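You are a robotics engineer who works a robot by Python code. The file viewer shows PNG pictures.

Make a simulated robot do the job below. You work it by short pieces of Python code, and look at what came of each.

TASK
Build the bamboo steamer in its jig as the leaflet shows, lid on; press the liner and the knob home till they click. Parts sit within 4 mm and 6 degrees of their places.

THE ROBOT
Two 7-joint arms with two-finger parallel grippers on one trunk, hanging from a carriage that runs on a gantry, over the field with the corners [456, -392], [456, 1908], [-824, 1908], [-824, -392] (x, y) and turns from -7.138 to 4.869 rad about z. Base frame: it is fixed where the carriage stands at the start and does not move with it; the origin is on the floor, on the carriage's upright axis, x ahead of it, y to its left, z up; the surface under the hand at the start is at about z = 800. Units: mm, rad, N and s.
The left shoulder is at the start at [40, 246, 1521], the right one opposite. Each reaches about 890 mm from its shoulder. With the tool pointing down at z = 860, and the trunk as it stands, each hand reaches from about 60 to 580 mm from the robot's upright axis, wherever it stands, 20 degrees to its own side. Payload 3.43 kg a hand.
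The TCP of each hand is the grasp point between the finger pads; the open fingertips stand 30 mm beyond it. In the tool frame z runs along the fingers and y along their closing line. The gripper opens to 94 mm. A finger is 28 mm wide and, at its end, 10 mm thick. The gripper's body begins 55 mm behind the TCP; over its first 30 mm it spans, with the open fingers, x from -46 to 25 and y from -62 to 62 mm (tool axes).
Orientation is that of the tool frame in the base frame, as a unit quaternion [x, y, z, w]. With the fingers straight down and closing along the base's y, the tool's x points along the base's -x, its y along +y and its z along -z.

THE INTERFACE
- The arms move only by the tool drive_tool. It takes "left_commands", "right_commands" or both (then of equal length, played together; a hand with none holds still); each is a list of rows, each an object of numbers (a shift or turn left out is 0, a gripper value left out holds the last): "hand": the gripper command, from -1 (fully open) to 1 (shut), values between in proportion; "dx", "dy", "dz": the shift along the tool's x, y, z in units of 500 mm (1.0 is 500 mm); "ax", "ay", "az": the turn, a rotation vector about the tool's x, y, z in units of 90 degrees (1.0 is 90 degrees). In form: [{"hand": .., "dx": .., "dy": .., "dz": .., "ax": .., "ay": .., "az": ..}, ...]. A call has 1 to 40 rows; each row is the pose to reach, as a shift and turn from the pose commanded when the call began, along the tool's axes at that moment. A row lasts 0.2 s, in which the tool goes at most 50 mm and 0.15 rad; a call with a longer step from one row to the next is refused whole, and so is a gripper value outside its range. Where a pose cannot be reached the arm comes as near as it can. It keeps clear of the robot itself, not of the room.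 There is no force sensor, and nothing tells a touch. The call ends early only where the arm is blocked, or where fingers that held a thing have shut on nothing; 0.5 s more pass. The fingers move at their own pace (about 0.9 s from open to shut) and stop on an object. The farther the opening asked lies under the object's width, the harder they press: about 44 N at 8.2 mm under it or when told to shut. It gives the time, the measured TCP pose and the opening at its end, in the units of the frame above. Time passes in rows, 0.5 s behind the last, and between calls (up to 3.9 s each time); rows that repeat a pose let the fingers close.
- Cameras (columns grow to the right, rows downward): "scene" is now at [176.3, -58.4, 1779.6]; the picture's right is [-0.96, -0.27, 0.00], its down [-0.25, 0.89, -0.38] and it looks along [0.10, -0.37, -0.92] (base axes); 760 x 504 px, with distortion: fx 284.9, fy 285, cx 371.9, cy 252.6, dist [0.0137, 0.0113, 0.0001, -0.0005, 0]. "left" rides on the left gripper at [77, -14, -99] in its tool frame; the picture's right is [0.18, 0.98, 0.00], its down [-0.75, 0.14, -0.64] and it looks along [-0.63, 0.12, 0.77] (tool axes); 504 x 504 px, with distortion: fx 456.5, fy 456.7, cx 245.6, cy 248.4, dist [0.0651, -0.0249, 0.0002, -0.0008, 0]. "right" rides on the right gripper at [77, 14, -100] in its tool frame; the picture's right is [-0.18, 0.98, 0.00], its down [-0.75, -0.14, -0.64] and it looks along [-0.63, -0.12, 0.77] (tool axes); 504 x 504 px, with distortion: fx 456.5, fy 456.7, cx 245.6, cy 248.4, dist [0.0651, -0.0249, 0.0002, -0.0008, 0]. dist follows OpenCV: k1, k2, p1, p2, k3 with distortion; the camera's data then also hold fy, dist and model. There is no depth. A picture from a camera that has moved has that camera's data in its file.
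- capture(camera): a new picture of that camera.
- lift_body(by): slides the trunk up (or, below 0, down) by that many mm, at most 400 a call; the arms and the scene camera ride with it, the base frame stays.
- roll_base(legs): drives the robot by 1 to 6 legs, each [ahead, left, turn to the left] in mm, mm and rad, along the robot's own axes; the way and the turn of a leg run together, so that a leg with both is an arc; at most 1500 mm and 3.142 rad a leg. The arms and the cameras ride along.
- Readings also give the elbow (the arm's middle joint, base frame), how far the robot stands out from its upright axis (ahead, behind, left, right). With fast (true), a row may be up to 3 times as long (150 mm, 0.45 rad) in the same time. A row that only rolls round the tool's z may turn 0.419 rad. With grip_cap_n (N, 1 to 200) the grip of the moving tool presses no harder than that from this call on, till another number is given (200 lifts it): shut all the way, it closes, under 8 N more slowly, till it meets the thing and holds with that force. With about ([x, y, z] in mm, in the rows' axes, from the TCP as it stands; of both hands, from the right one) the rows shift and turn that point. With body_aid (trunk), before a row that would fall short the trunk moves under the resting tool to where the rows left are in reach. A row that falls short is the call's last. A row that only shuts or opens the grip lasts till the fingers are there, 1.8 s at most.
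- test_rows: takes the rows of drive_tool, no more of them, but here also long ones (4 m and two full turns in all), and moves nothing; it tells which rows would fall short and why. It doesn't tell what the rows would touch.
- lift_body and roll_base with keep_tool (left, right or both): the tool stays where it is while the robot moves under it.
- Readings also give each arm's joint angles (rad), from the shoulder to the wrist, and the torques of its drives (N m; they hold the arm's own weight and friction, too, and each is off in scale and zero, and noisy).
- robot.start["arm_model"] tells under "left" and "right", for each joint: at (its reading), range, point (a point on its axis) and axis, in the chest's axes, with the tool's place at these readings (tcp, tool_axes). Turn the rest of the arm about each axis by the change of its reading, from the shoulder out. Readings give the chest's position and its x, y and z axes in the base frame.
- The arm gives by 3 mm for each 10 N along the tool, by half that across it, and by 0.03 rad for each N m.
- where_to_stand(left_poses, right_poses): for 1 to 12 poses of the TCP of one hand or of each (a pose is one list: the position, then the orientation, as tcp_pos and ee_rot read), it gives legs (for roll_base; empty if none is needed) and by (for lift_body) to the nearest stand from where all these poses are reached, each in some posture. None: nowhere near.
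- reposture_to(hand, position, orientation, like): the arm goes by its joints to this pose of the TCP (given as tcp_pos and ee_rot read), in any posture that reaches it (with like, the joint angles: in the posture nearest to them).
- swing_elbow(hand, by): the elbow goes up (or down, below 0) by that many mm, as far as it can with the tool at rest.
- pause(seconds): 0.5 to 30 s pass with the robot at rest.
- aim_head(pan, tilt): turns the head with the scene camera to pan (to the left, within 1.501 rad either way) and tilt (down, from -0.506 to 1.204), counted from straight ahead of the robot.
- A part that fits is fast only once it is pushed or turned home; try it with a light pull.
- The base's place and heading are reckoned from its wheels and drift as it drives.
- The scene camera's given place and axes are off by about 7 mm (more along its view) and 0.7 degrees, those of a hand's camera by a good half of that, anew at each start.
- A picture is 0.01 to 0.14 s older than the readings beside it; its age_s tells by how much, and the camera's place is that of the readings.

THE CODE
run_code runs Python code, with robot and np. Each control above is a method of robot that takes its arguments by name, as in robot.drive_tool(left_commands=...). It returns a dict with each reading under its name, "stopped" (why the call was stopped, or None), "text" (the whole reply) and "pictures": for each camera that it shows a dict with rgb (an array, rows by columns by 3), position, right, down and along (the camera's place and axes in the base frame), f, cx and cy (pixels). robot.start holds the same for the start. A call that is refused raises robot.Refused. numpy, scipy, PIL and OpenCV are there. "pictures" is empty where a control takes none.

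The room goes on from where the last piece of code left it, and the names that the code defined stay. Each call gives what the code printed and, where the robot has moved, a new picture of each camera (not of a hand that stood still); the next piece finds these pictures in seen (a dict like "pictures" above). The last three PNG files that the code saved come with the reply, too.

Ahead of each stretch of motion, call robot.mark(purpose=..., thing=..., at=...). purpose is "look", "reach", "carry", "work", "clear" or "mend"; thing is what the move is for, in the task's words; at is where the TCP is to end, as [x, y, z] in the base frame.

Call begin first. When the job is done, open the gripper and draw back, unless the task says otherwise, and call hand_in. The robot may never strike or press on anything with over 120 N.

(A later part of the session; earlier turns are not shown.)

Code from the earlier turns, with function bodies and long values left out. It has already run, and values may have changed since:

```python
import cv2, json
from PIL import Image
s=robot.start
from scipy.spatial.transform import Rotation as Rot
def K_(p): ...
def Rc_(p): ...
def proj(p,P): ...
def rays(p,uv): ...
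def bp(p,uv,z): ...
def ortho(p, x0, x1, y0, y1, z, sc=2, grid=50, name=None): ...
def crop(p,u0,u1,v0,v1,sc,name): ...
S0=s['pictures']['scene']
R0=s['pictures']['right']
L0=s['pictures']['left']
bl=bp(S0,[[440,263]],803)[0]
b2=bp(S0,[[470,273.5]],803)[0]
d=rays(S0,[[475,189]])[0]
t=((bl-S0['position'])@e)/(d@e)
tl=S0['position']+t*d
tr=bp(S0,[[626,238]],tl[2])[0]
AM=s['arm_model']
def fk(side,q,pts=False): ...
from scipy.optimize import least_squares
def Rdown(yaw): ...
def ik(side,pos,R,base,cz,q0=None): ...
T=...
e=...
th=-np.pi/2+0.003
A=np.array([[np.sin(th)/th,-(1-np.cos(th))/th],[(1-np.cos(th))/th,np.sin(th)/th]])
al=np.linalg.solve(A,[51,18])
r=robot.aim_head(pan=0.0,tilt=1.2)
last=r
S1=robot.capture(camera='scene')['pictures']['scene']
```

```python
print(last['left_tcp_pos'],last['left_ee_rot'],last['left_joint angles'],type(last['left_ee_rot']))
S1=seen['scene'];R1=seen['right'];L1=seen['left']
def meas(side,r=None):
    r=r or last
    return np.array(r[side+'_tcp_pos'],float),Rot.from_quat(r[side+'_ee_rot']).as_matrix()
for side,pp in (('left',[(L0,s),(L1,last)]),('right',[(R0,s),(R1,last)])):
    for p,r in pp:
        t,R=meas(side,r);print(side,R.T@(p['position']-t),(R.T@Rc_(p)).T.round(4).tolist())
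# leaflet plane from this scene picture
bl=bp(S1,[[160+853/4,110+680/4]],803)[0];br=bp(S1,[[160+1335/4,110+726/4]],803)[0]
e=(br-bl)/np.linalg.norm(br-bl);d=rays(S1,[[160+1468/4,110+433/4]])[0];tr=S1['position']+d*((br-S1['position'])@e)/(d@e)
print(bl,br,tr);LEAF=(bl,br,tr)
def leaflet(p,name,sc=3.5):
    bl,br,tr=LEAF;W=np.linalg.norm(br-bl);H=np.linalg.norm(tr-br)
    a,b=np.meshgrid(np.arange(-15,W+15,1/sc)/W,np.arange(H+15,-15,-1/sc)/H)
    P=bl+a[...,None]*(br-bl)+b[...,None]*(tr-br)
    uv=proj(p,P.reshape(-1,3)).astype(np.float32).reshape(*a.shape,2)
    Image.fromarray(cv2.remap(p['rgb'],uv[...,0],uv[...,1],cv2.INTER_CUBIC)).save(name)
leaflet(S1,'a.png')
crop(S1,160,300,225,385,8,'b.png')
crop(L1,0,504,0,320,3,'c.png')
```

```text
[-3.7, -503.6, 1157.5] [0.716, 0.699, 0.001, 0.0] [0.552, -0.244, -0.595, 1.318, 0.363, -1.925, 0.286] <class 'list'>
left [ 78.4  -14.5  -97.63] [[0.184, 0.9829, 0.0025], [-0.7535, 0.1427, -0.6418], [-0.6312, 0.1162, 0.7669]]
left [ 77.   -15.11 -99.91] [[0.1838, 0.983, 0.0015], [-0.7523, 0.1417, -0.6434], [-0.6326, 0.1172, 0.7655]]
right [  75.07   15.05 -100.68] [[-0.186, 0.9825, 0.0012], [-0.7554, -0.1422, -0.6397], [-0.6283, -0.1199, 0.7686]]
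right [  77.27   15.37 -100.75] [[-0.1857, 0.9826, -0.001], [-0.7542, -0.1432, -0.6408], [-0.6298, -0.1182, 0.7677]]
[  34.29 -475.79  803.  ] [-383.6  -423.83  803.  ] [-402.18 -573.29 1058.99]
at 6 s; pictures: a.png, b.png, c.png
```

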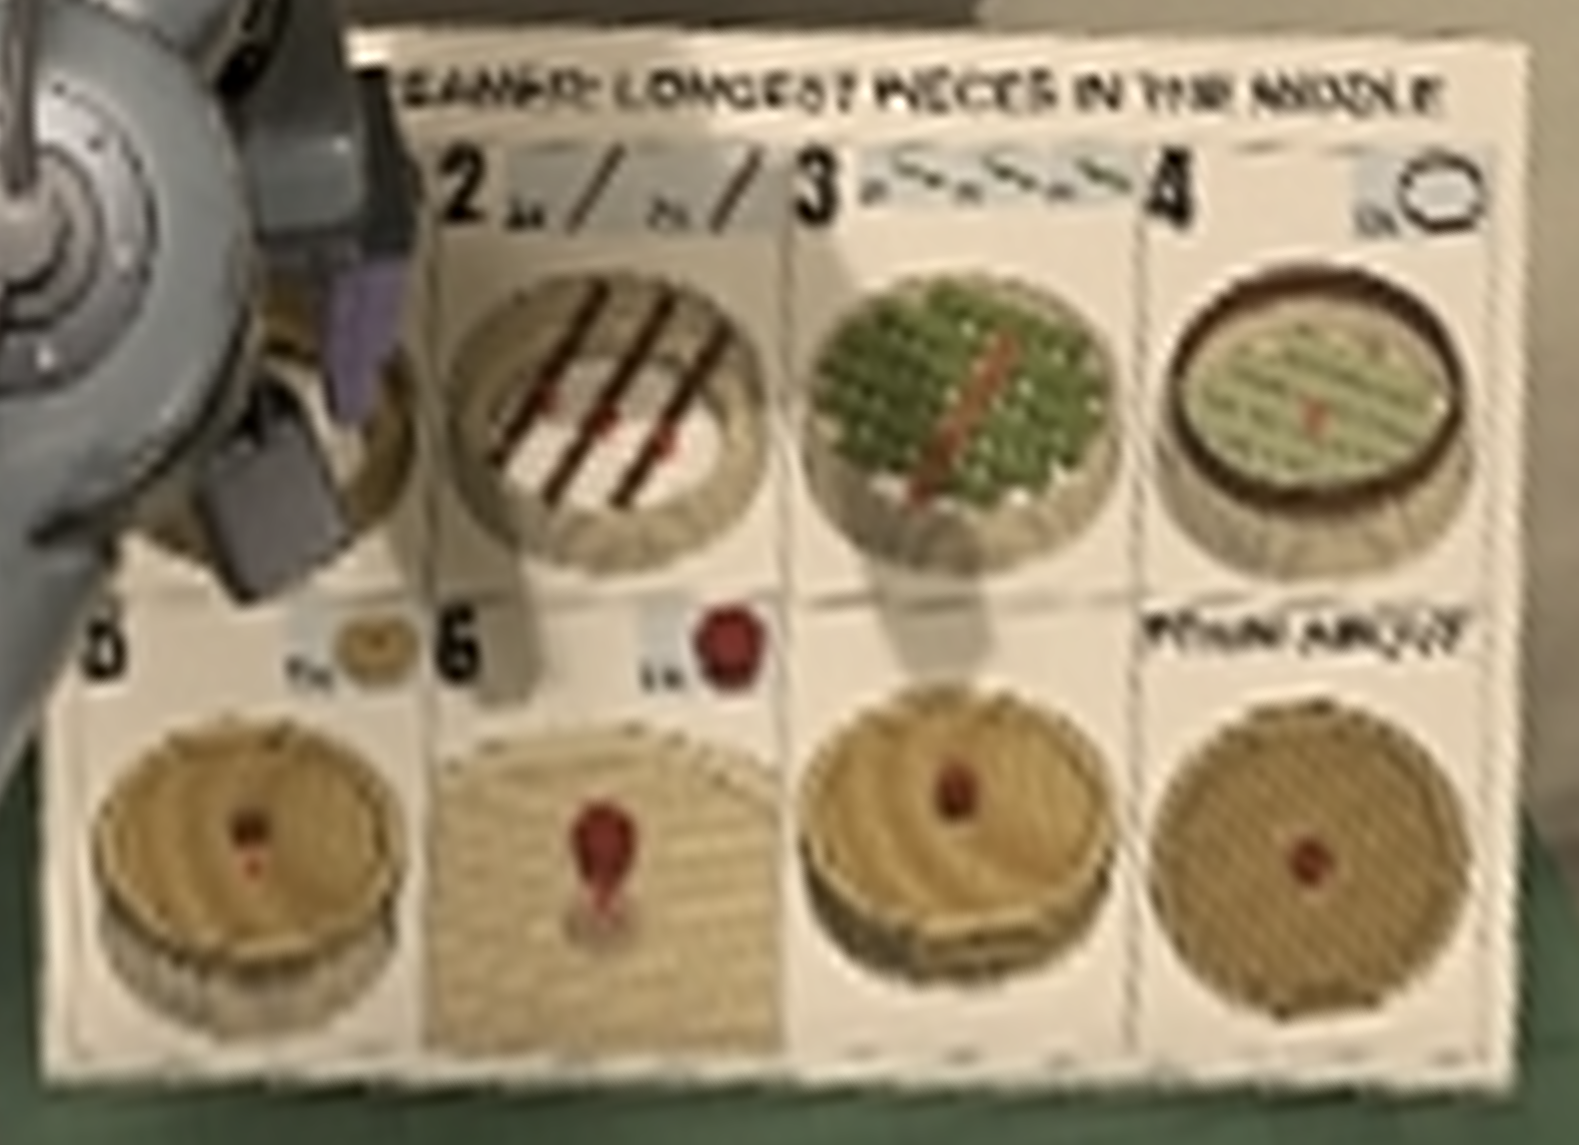

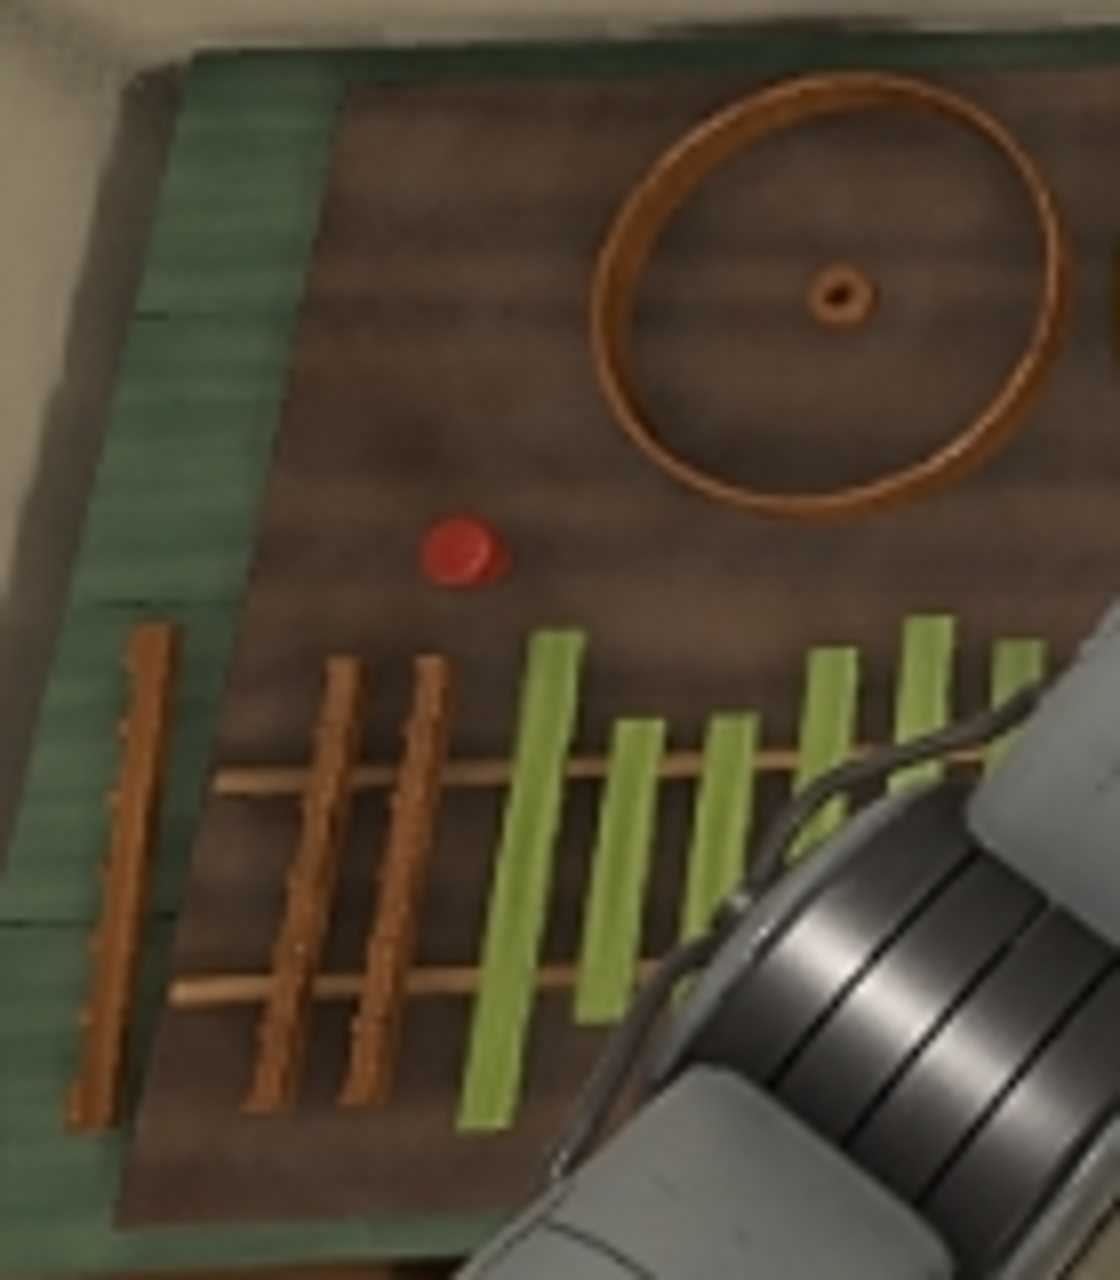

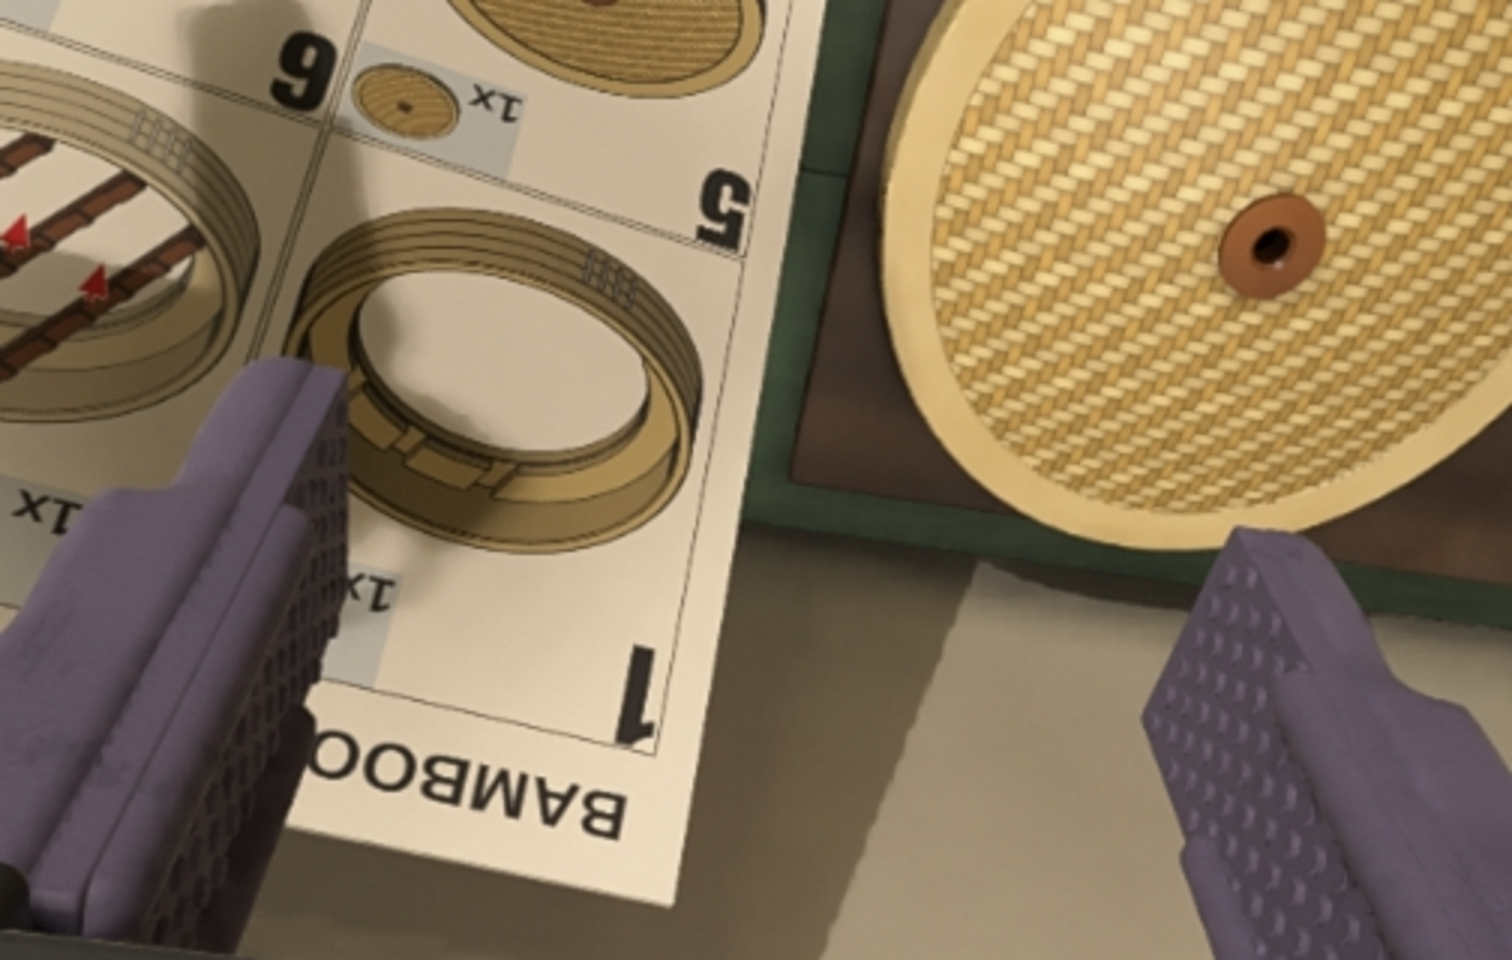

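```python
from scipy.spatial.transform import Slerp
from scipy.ndimage import gaussian_filter1d
CAMT={'left':np.array([77.4,-14.4,-99.3]),'right':np.array([77.,14.4,-99.7])}
def _o(M): u,_,vt=np.linalg.svd(np.array(M).T);return u@vt
CAMR={'left':_o([[0.184,0.9829,0.0],[-0.7535,0.1415,0-0.642],[-0.631,0.118,0.7667]]),'right':_o([[-0.184,0.9829,0.0],[-0.7535,-0.1415,-0.642],[-0.631,-0.118,0.7667]])}
CMD={k:list(meas(k)) for k in ('left','right')}
GR={'left':94.,'right':94.}
LOG=[]
def w2h(w): return float(np.clip(1-2*w/94.,-1,1))
def dense(side,wps,blend):
    P=[CMD[side][0]];Q=[CMD[side][1]];W=[GR[side]]
    for w in wps:
        P.append(np.array(w[0],float) if w[0] is not None else P[-1]);Q.append(w[1] if len(w)>1 and w[1] is not None else Q[-1]);W.append(w[2] if len(w)>2 and w[2] is not None else W[-1])
    P=np.array(P);Q=Rot.from_matrix(np.array(Q))
    L=[max(np.linalg.norm(P[i+1]-P[i]),(Q[i].inv()*Q[i+1]).magnitude()*333,1e-3) for i in range(len(P)-1)]
    S=np.r_[0,np.cumsum(L)];n=max(int(S[-1]*2),20);ss=np.linspace(0,S[-1],n)
    p=np.stack([np.interp(ss,S,P[:,k]) for k in range(3)],1);q=Slerp(S,Q)(np.clip(ss,0,S[-1]));w=np.interp(ss,S,W)
    if blend and len(P)>2:
        sg=blend/(ss[1]-ss[0]);m=min(int(4*sg)+1,n-1)
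        ext=np.r_[2*p[0]-p[m:0:-1],p,2*p[-1]-p[-2:-m-2:-1]]
        p=gaussian_filter1d(ext,sg,axis=0,mode='nearest')[m:m+n];p[0]=P[0];p[-1]=P[-1]
    return ss,p,q,w
def prof(L,v,v0,v1):
    # step lengths rising from v0 to v and falling to v1
    for n in range(1,400):
        st=np.minimum(np.minimum(v0*1.8**np.arange(n),v),v1*1.8**np.arange(n)[::-1])
        if st.sum()>=L: return np.cumsum(st)/st.sum()
def plan(left=None,right=None,v=46,v0=20,v1=12,blend=12,hold=0):
    D={k:dense(k,w,blend) for k,w in (('left',left),('right',right)) if w}
    f=prof(max(d[0][-1] for d in D.values()),v,v0,v1);f=np.r_[f,np.ones(hold)]
    out={};end={}
    for k,(ss,p,q,w) in D.items():
        p0,R0_=CMD[k];rows=[];sl=Slerp(ss,q);chg=abs(w-GR[k]).max()>1e-6
        for a in f:
            x=min(a,1)*ss[-1];pp=np.array([np.interp(x,ss,p[:,j]) for j in range(3)]);RR=sl(x).as_matrix();ww=np.interp(x,ss,w)
            d=R0_.T@(pp-p0)/500;rv=Rot.from_matrix(R0_.T@RR).as_rotvec()/(np.pi/2)
            row=dict(dx=float(d[0]),dy=float(d[1]),dz=float(d[2]),ax=float(rv[0]),ay=float(rv[1]),az=float(rv[2]))
            if chg: row['hand']=w2h(ww)
            rows.append(row)
        out[k+'_commands']=rows;end[k]=(p[-1],q[-1].as_matrix(),w[-1])
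    return out,end
def report(r,sides):
    for k in sides:
        t,R=meas(k,r)
        print(k,'tcp',t,'err',(t-CMD[k][0]).round(1),'rot err deg',np.degrees(Rot.from_matrix(R@CMD[k][1].T).as_rotvec()).round(2),'w',r[k+'_width'],'\n   q',r[k+'_joint angles'],'tau',r[k+'_joint torques'],'elbow',r[k+'_elbow'])
    print('t',r['t'],'chest',r['chest position'],'stopped',r['stopped'])
def log(r,tag):
    global last
    last=r;LOG.append(dict(tag=tag,r=r,cmd={k:(v[0].copy(),v[1].copy()) for k,v in CMD.items()},pics=dict(r['pictures'])));print('LOG',len(LOG)-1,tag,list(r['pictures']))
def go(left=None,right=None,tag='',extra={},**kw):
    rows,end=plan(left,right,**kw)
    r=robot.drive_tool(**rows,**extra)
    for k,(p,R,w) in end.items(): CMD[k]=[p,R];GR[k]=w
    report(r,end);log(r,tag)
    if r['stopped']: print(r['text'])
    return r
def test(left=None,right=None,**kw):
    rows,end=plan(left,right,**kw);print(len(list(rows.values())[0]),'rows');print(robot.test_rows(**rows)['text'])
def grip(side,w,tag='grip',n=1,**extra):
    r=robot.drive_tool(**{side+'_commands':[{'hand':w2h(w)}]*n},**extra);GR[side]=w;report(r,[side]);log(r,tag);return r
def vcam(side,pos,R):
    p=dict((L0 if side=='left' else R0));M=R@CAMR[side]
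    p.update(position=np.array(pos)+R@CAMT[side],right=M[:,0],down=M[:,1],along=M[:,2]);return p
def rx(d): return Rot.from_euler('x',d,degrees=True).as_matrix()
def ry(d): return Rot.from_euler('y',d,degrees=True).as_matrix()
def rz(d): return Rot.from_euler('z',d,degrees=True).as_matrix()
def circ(c,r,z,n=90): a=np.linspace(0,2*np.pi,n);return np.c_[c[0]+r*np.cos(a),c[1]+r*np.sin(a),np.full(n,z)]
def draw(p,curves,sc=1,img=None,col=(0,255,255)):
    im=np.ascontiguousarray(cv2.resize(p['rgb'],None,fx=sc,fy=sc,interpolation=cv2.INTER_CUBIC)) if img is None else img
    for c in curves:
        uv=(proj(p,c)+.5)*sc-.5
        ok=np.abs(uv).max(1)<5000
        if ok.sum()>1: cv2.polylines(im,[(uv[ok]*16).astype(np.int32)],False,col,1,cv2.LINE_AA,4)
    return im
RA=Rdown(-5);pA=[160,-198,1085]
RB=Rdown(0)@ry(-18);pB=[-185,-335,1150]
bl,br,tr=LEAF;tl=bl+tr-br
a=draw(vcam('left',pA,RA),[circ([170,-297],108,855),circ([170,-545],110,830)])
b=draw(vcam('right',pB,RB),[[bl,br,tr,tl,bl]]+[[bl+(br-bl)*k/4,tl+(br-bl)*k/4] for k in (1,2,3)]+[[bl+(tl-bl)*.46,br+(tl-bl)*.46]])
Image.fromarray(np.hstack([a,b])).save('a.png')
print(RB)
test(left=[(pA,RA)],right=[(pB,RB)])
```

```text
[[ 0.    1.    0.  ]
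 [ 0.95  0.   -0.31]
 [-0.31  0.   -0.95]]
10 rows
every row is in reach
at 6 s; pictures: scene, a.png
```

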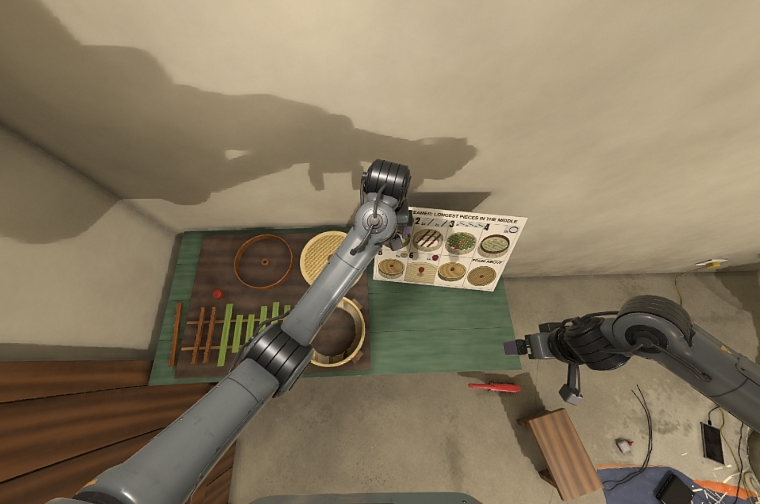

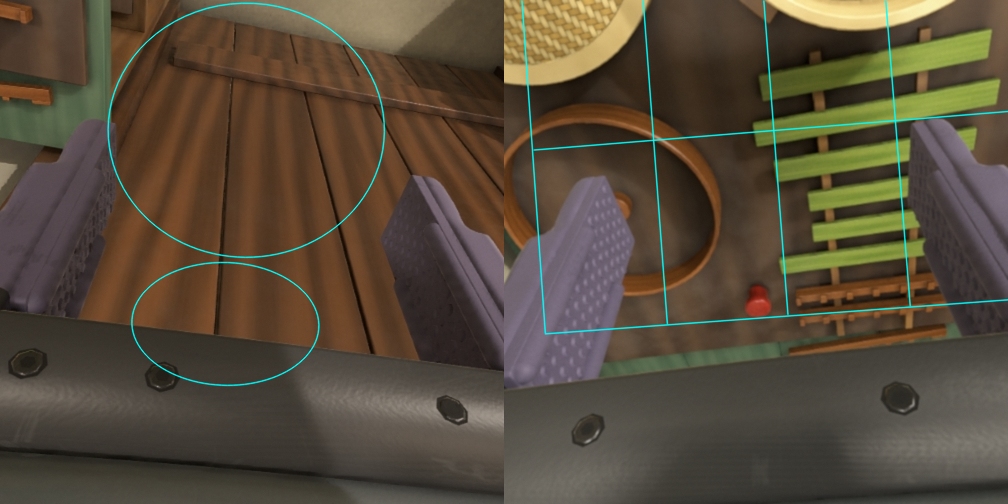

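```python
pA=[160,-190,1085];pB=[-228,-318,1162]
robot.mark(purpose='look',thing='the ring in its jig and the leaflet',at=pA)
r=go(left=[(pA,RA)],right=[(pB,RB)],tag='ring view')
P=r['pictures']
leaflet(P['right'],'a.png');crop(P['left'],60,440,0,340,4,'b.png')
```

```text
left tcp [  46.6 -408.5 1136.6] err [-113.4 -218.5   51.6] rot err deg [-0.39  0.26  2.57] w 93.9 
   q [0.225, -0.106, -0.578, 1.765, 0.079, -2.005, 0.497] tau [11.5, -8.34, -0.05, 6.07, -0.38, -0.21, -0.06] elbow [242.3, -130.0, 1200.8]
right tcp [-301.5 -260.3 1113.8] err [-73.5  57.7 -48.2] rot err deg [11.35  0.01 -0.99] w 94.1 
   q [0.075, 1.283, -0.49, 2.299, -1.361, -0.569, 2.297] tau [6.02, 11.02, 5.83, 3.37, 0.08, -0.25, 0.21] elbow [-516.6, -45.0, 1410.6]
t 7.4 chest [51.2, 17.3, 1522.0] stopped None
LOG 0 ring view []
Traceback (most recent call last):
  File "code8", line 6, in <module>
    leaflet(P['right'],'a.png');crop(P['left'],60,440,0,340,4,'b.png')
            ~^^^^^^^^^
KeyError: 'right'
at 7 s; pictures: scene, right, left
```

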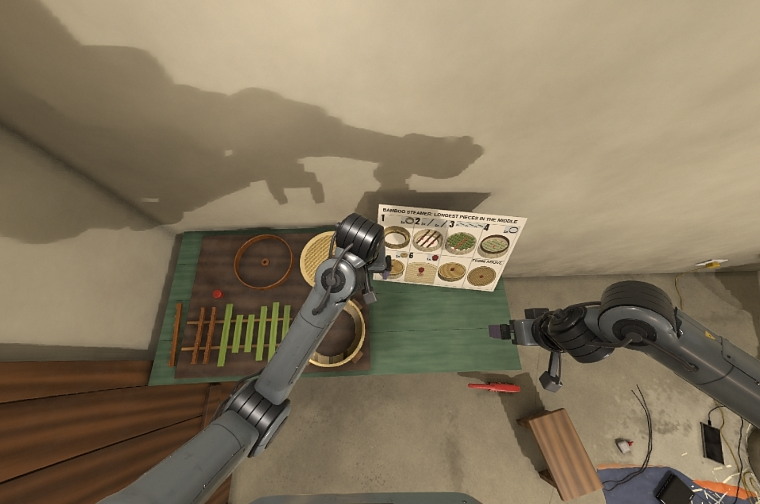

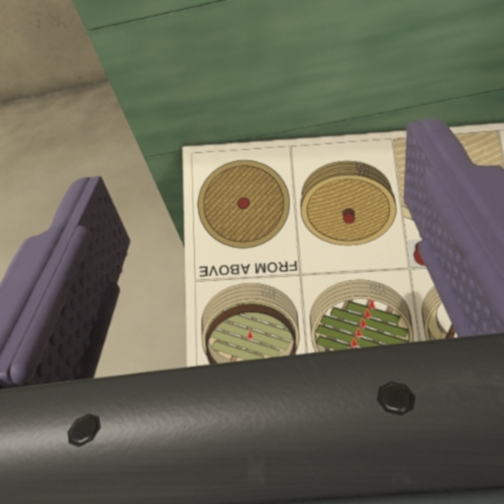

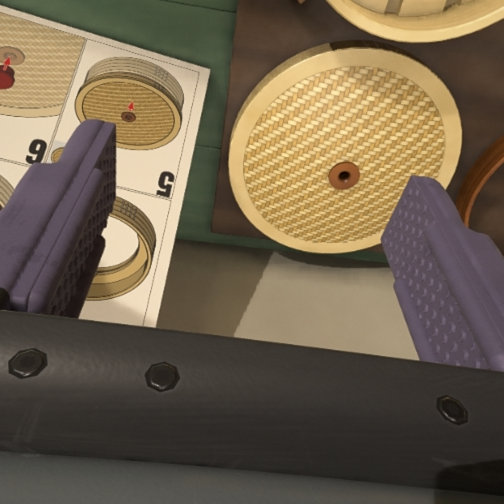

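```python
print(r['text']);print([k for k in r.keys()])
LOG[0]['pics']=dict(seen)
crop(seen['left'],200,504,0,280,4,'a.png')
crop(seen['right']['rgb'][::-1,::-1],40,330,130,380,5,'b.png')
```

```text
t: 7.4
left_tcp_pos: [46.6, -408.5, 1136.6]
left_ee_rot: [0.722, 0.692, -0.004, 0.001]
left_width: 93.9
left_joint angles: [0.225, -0.106, -0.578, 1.765, 0.079, -2.005, 0.497]
left_joint torques: [11.5, -8.34, -0.05, 6.07, -0.38, -0.21, -0.06]
left_elbow: [242.3, -130.0, 1200.8]
left hand out of reach, approached as far as the arm can: row 4 (row 4: joint 6 at its end (1 is at the shoulder); short by 20.0 mm and 0.0 rad)
right_tcp_pos: [-301.5, -260.3, 1113.8]
right_ee_rot: [0.712, 0.7, -0.042, 0.04]
right_width: 94.1
right_joint angles: [0.075, 1.283, -0.49, 2.299, -1.361, -0.569, 2.297]
right_joint torques: [6.02, 11.02, 5.83, 3.37, 0.08, -0.25, 0.21]
right_elbow: [-516.6, -45.0, 1410.6]
left joints allow a turn about the tool's z of: [0.0, -2.618]
right joints allow a turn about the tool's z of: [0.698, -5.236]
trunk travel left (down, up): [-674.0, 107.0]
robot x, y, heading: [51.4, 16.0, -1.598]
stands out: [478.0, 94.0, 309.0, 647.0]
chest position: [51.2, 17.3, 1522.0]
chest axes: [[-0.0243, -0.9997, 0.0001], [0.9997, -0.0243, 0.0], [0.0, 0.0001, 1.0]]
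head pan, tilt: [-0.002, 1.201]
['stopped', 'text', 't', 'left_tcp_pos', 'left_ee_rot', 'left_width', 'left_joint angles', 'left_joint torques', 'left_elbow', 'left hand out of reach, approached as far as the arm can', 'right_tcp_pos', 'right_ee_rot', 'right_width', 'right_joint angles', 'right_joint torques', 'right_elbow', "left joints allow a turn about the tool's z of", "right joints allow a turn about the tool's z of", 'trunk travel left (down, up)', 'robot x, y, heading', 'stands out', 'chest position', 'chest axes', 'head pan, tilt', 'pictures']
at 7 s; pictures: a.png, b.png
```

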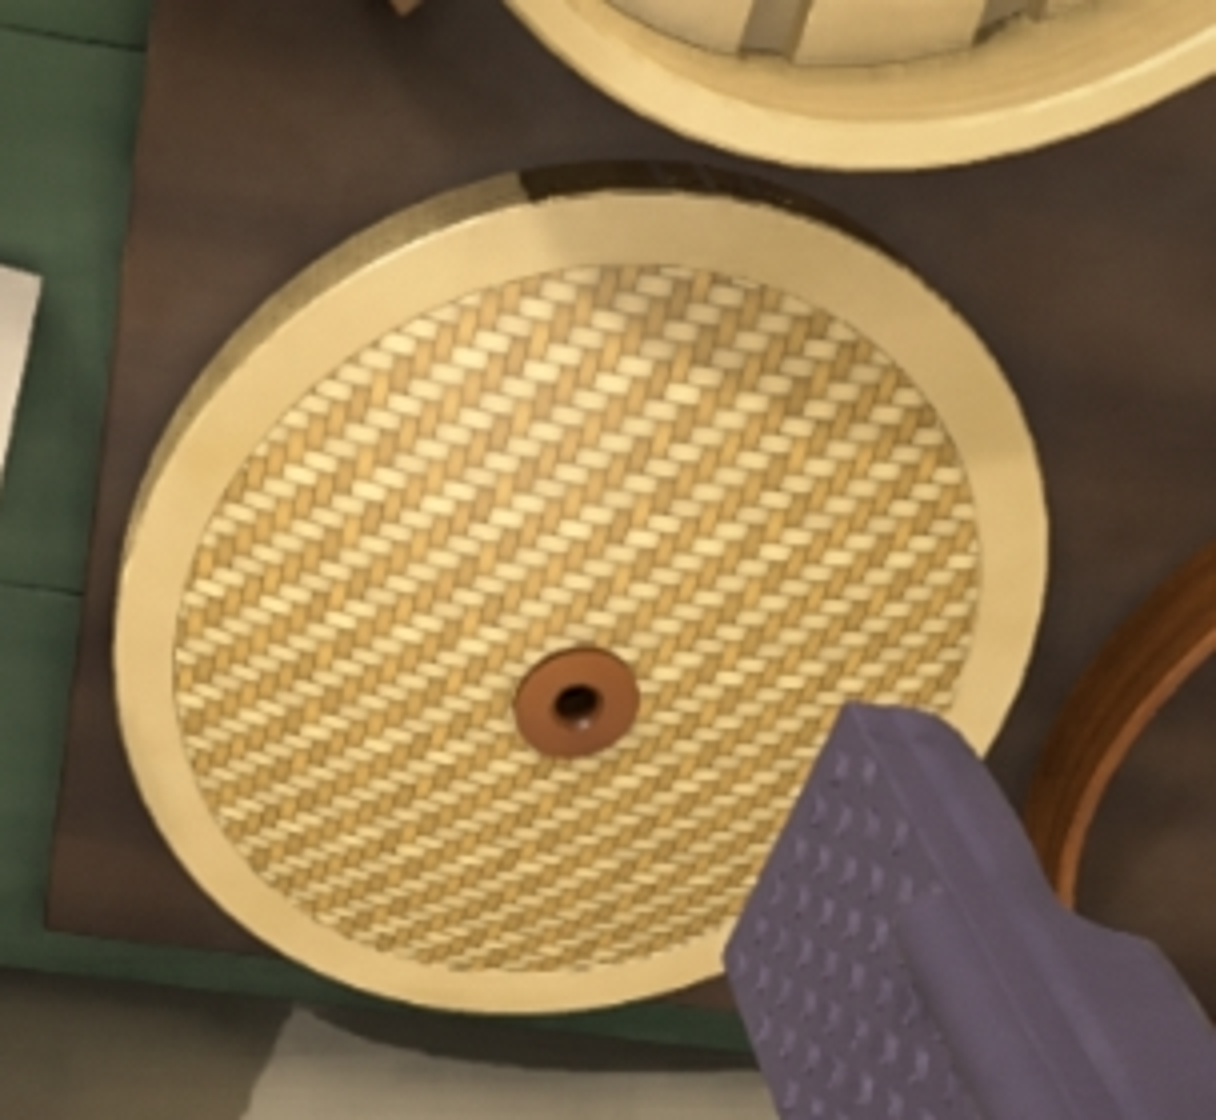

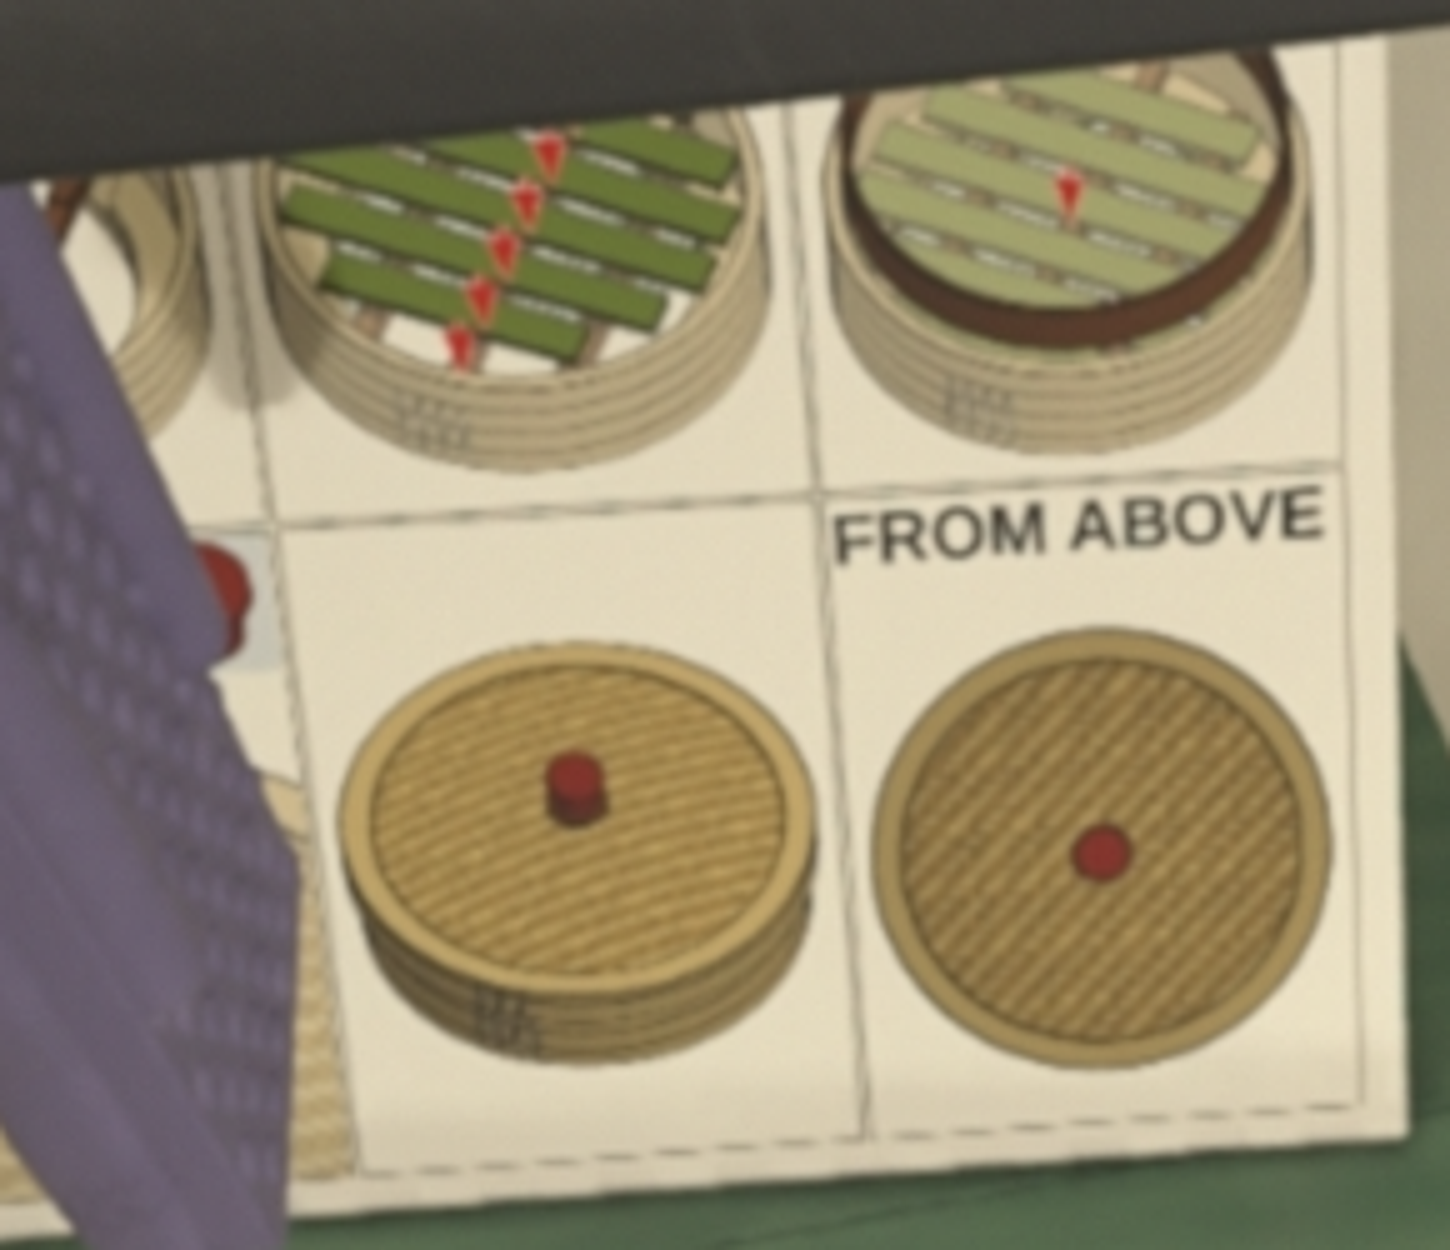

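```python
def chest(r=None):
    r=r or last;return np.array(r['chest position']),_o(r['chest axes'])
def fkw(side,q,r=None):
    c,Rb=chest(r);a,b,P=fk(side,q,True);return c+Rb@a,Rb@b,P@Rb.T+c
def jac(side,q):
    a,b=fk(side,q);J=np.zeros((6,7))
    for i in range(7):
        d=np.zeros(7);d[i]=1e-5;a2,b2=fk(side,q+d);J[:3,i]=(a2-a)/1e-5/1000;J[3:,i]=Rot.from_matrix(b2@b.T).as_rotvec()/1e-5*.3
    return J
def sim(side,wps,q=None,start=None,dz=0,blend=12,every=4,quiet=False,ch=None):
    sv=CMD[side]
    if start is not None: CMD[side]=[np.array(start[0],float),start[1]]
    ss,p,Q,w=dense(side,wps,blend);CMD[side]=sv
    q=np.array(last[side+'_joint angles'] if q is None else q,float);c,Rb=ch or chest();c=c+[0,0,dz];rg=np.array(AM[side]['range'])
    idx=np.unique(np.r_[np.arange(0,len(ss),40),len(ss)-1]);worst=9;we=0
    for n,i in enumerate(idx):
        pt=Rb.T@(p[i]-c);Rt=Rb.T@Q[i].as_matrix()
        for it in range(6):
            a,b=fk(side,q);e=np.r_[(pt-a)/1000,Rot.from_matrix(Rt@b.T).as_rotvec()*.3]
            if np.linalg.norm(e)<1e-4: break
            J=jac(side,q);q=q+J.T@np.linalg.solve(J@J.T+1e-5*np.eye(6),e)
        m=np.minimum(q-rg[:,0],rg[:,1]-q);we=max(we,np.linalg.norm(e)*1000)
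        if n: worst=min(worst,m.min())
        if not quiet and (n%every==0 or i==idx[-1]): print(p[i].round(),q,'margin %.2f j%d'%(m.min(),m.argmin()+1),'elbow',(c+Rb@fk(side,q,True)[2][3]).round())
    print('  worst margin %.2f err %.1f'%(worst,we),q);return q
def sync(*sides):
    for k in sides: CMD[k]=list(meas(k))
sync('left','right')
print('check vs real');sim('left',[(CMD['left'][0],CMD['left'][1])],q=AM['left']['at'],start=([-3.7,-503.6,1157.5],Rdown(-1.4)))
sim('right',[(CMD['right'][0],CMD['right'][1])],q=AM['right']['at'],start=([-343.6,-224.3,1082.9],Rdown(-1.4)))
print('plan');qa=sim('left',[([100,-350,1050],RA),([160,-205,1015],RA)],blend=30,every=2)
sim('right',[(pB,RB)],every=2)
for k in ('left','right'): print(fkw(k,np.array(last[k+'_joint angles']))[0],meas(k)[0],seen[k]['position']-meas(k)[1]@CAMT[k])
```

```text
check vs real
[  -4. -504. 1158.] [ 0.55 -0.24 -0.6   1.32  0.36 -1.92  0.28] margin 0.08 j6 elbow [ 193. -218. 1258.]
[  33. -434. 1142.] [ 0.36 -0.09 -0.69  1.65  0.38 -2.    0.31] margin 0.00 j6 elbow [ 244. -167. 1216.]
[  47. -408. 1137.] [ 0.29 -0.03 -0.71  1.75  0.39 -2.02  0.33] margin -0.01 j6 elbow [ 262. -148. 1205.]
  worst margin -0.01 err 0.0 [ 0.29 -0.03 -0.71  1.75  0.39 -2.02  0.33]
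[-344. -224. 1083.] [-0.27  1.31 -0.23  2.2  -1.3  -0.5   2.13] margin 0.17 j5 elbow [-522.  -13. 1424.]
[-302. -260. 1114.] [-0.05  1.18 -0.3   2.29 -1.48 -0.6   2.28] margin -0.01 j5 elbow [-506.  -32. 1383.]
  worst margin -0.01 err 0.0 [-0.05  1.18 -0.3   2.29 -1.48 -0.6   2.28]
plan
[  47. -408. 1137.] [ 0.22 -0.11 -0.58  1.76  0.08 -2.    0.5 ] margin 0.00 j6 elbow [ 241. -127. 1201.]
[  65. -388. 1107.] [ 0.14 -0.06 -0.57  1.81  0.07 -1.95  0.47] margin 0.06 j6 elbow [ 259. -100. 1191.]
[  83. -368. 1078.] [ 0.05 -0.01 -0.56  1.84  0.07 -1.89  0.45] margin 0.12 j6 elbow [ 276.  -72. 1185.]
[ 100. -343. 1055.] [-0.04  0.04 -0.56  1.88  0.06 -1.83  0.43] margin 0.18 j6 elbow [ 294.  -43. 1182.]
[ 116. -311. 1041.] [-0.13  0.1  -0.57  1.95  0.07 -1.79  0.44] margin 0.22 j6 elbow [ 314.  -11. 1183.]
[ 131. -275. 1032.] [-0.23  0.17 -0.58  2.03  0.07 -1.75  0.46] margin 0.26 j6 elbow [ 337.   21. 1188.]
[ 146. -239. 1023.] [-0.32  0.24 -0.59  2.1   0.08 -1.7   0.49] margin 0.31 j6 elbow [ 363.   51. 1198.]
[ 160. -205. 1015.] [-0.41  0.32 -0.61  2.15  0.09 -1.64  0.52] margin 0.36 j4 elbow [ 388.   77. 1212.]
  worst margin 0.03 err 0.0 [-0.41  0.32 -0.61  2.15  0.09 -1.64  0.52]
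[-302. -260. 1114.] [ 0.08  1.28 -0.49  2.3  -1.37 -0.57  2.3 ] margin 0.10 j5 elbow [-517.  -45. 1413.]
[-273. -282. 1132.] [ 0.19  1.17 -0.52  2.34 -1.5  -0.64  2.41] margin -0.03 j5 elbow [-503.  -64. 1383.]
[-245. -304. 1151.] [ 0.32  1.06 -0.57  2.36 -1.63 -0.7   2.53] margin -0.17 j5 elbow [-484.  -92. 1358.]
[-228. -318. 1162.] [ 0.4   0.99 -0.61  2.37 -1.72 -0.74  2.61] margin -0.25 j5 elbow [-471. -112. 1346.]
  worst margin -0.25 err 0.1 [ 0.4   0.99 -0.61  2.37 -1.72 -0.74  2.61]
[  47.41 -408.61 1136.89] [  46.6 -408.5 1136.6] [  46.77 -408.93 1135.3 ]
[-302.53 -260.92 1114.35] [-301.5 -260.3 1113.8] [-300.57 -261.46 1113.51]
at 7 s; pictures: none, as the robot has not moved
```

```python
def snap(*cams):
    for c in cams: LOG[-1]['pics'][c]=robot.capture(camera=c)['pictures'][c]
    return LOG[-1]['pics']
def short(r): return [k for k in r if 'out of reach' in k or 'blocked' in k]
_go=go
def go(left=None,right=None,cams=(),**kw):
    r=_go(left,right,**kw)
    extra=[k for k in r if k not in s and 'joints allow' not in k]
    for k in extra: print('!!',k,r[k])
    if cams: snap(*cams)
    if short(r) or r['stopped']: raise RuntimeError('move fell short')
    return r
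robot.mark(purpose='look',thing='the notches of the ring',at=[160,-205,1015])
r=go(left=[([95,-360,1050],RA),([160,-205,1015],RA)],blend=30,tag='ring view',cams=['left','scene'])
crop(LOG[-1]['pics']['left'],0,504,0,360,3,'a.png')
```

```text
left tcp [ 159.2 -203.3 1014.1] err [-0.8  1.7 -0.9] rot err deg [0.08 0.08 0.06] w 93.9 
   q [-0.414, 0.318, -0.611, 2.155, 0.101, -1.639, 0.518] tau [0.05, -1.22, 0.05, 6.75, -0.47, -0.16, -0.06] elbow [387.3, 73.8, 1210.7]
t 9.7 chest [51.2, 17.3, 1522.0] stopped None
LOG 1 ring view []
at 10 s; pictures: scene, left, a.png
```

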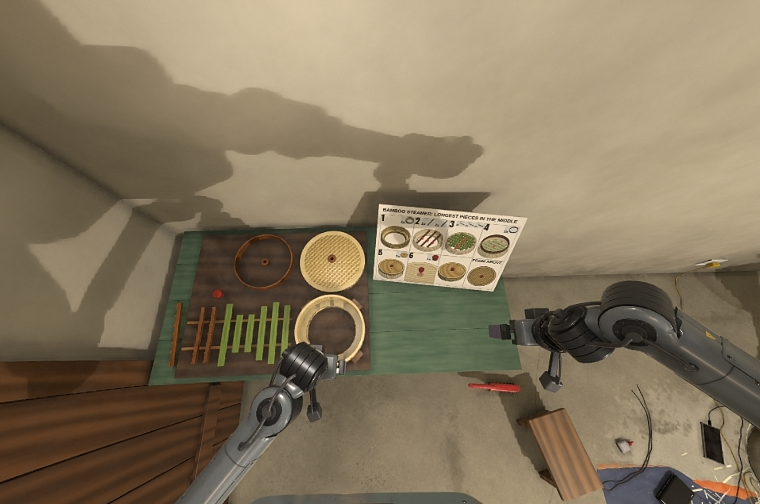

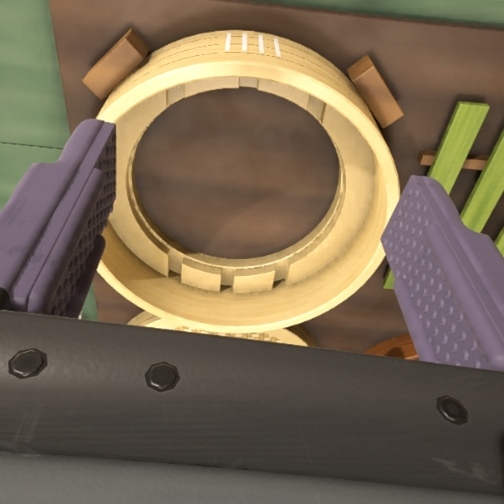

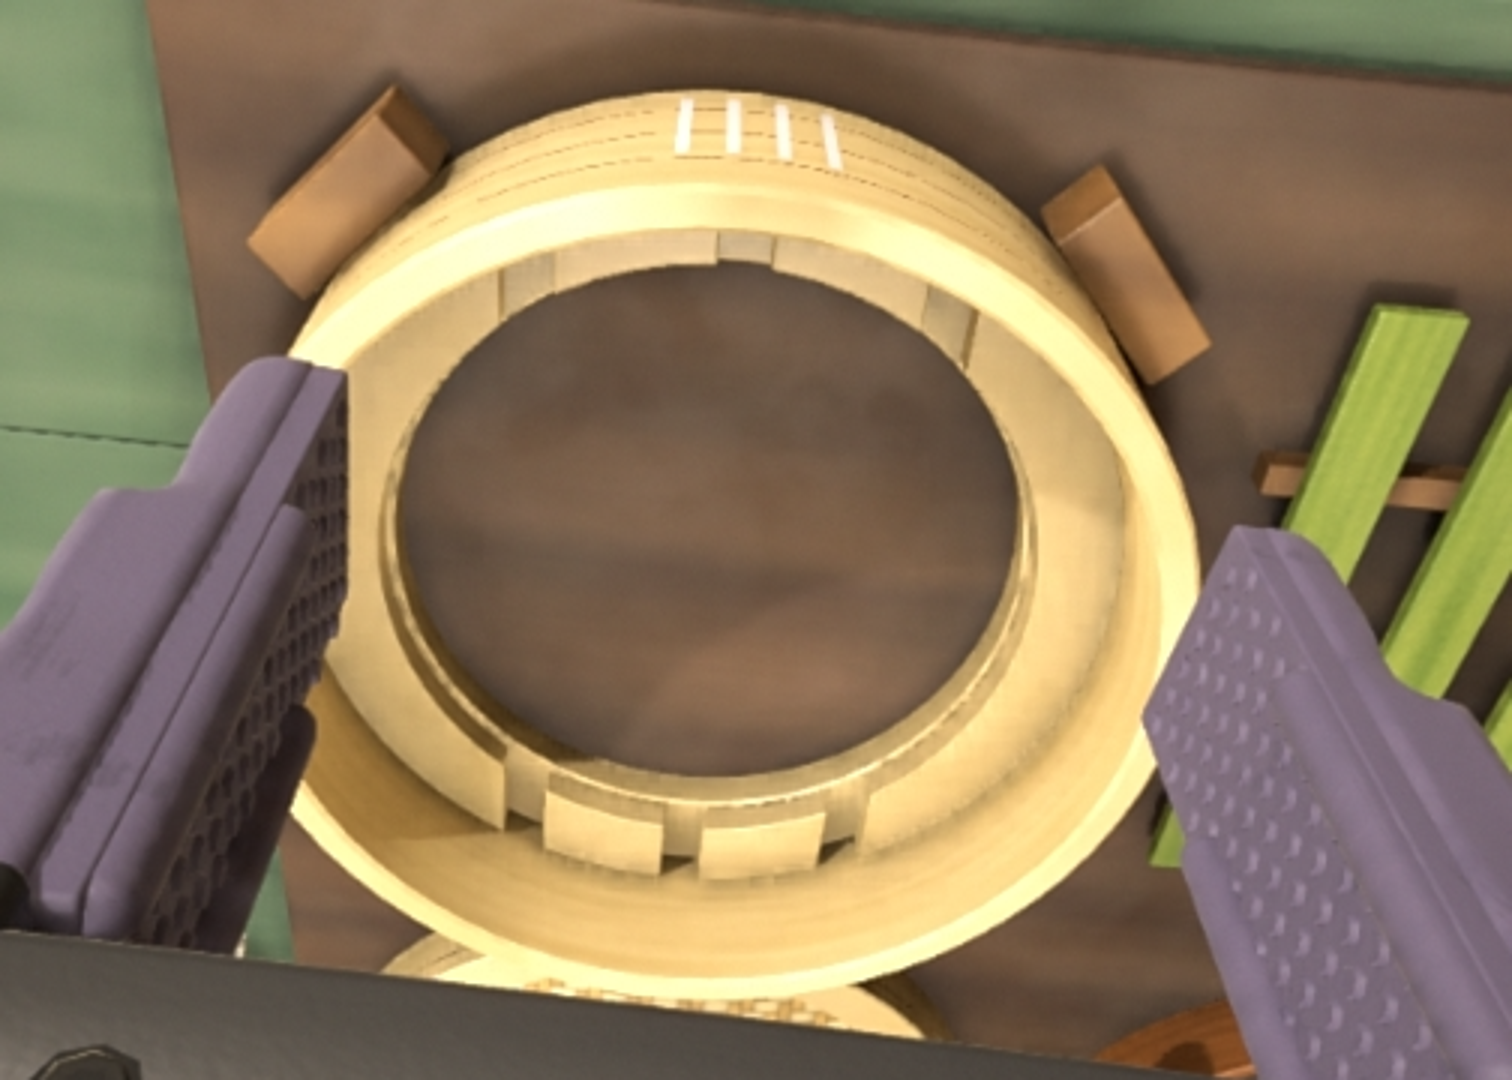

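```python
L2=LOG[0]['pics']['left'];L3=LOG[1]['pics']['left'];S3=LOG[1]['pics']['scene']
print(L3['position'],seen['left']['position'],L3['age_s'],seen['left']['age_s'], np.abs(L3['rgb'].astype(int)-seen['left']['rgb']).mean())
print(fkw('left',np.array(last['left_joint angles']))[0],meas('left')[0],L3['position']-meas('left')[1]@CAMT['left'])
for i in range(3):
    c=robot.capture(camera='left');print(list(c.keys()),c['pictures']['left']['position'],np.abs(L3['rgb'].astype(int)-c['pictures']['left']['rgb']).mean())
ortho(L3,30,390,-430,-160,826,4,20,'a.png')
ortho(S3,0,750,-700,-150,815,2,50,'b.png');
```

```text
[ 152.  -124.8 1114.1] [ 152.  -124.8 1114.1] 0.04 0.04 4.360142668178383
[ 159.11 -203.45 1015.29] [ 159.2 -203.3 1014.1] [ 159.54 -203.01 1014.67]
['stopped', 'text', 'taken', 'pictures'] [ 152.  -124.8 1114.1] 1.3148646804400772
['stopped', 'text', 'taken', 'pictures'] [ 152.  -124.8 1114.1] 1.6640119782480893
['stopped', 'text', 'taken', 'pictures'] [ 152.  -124.8 1114.1] 8.742824598975393
at 10 s; pictures: a.png, b.png
```

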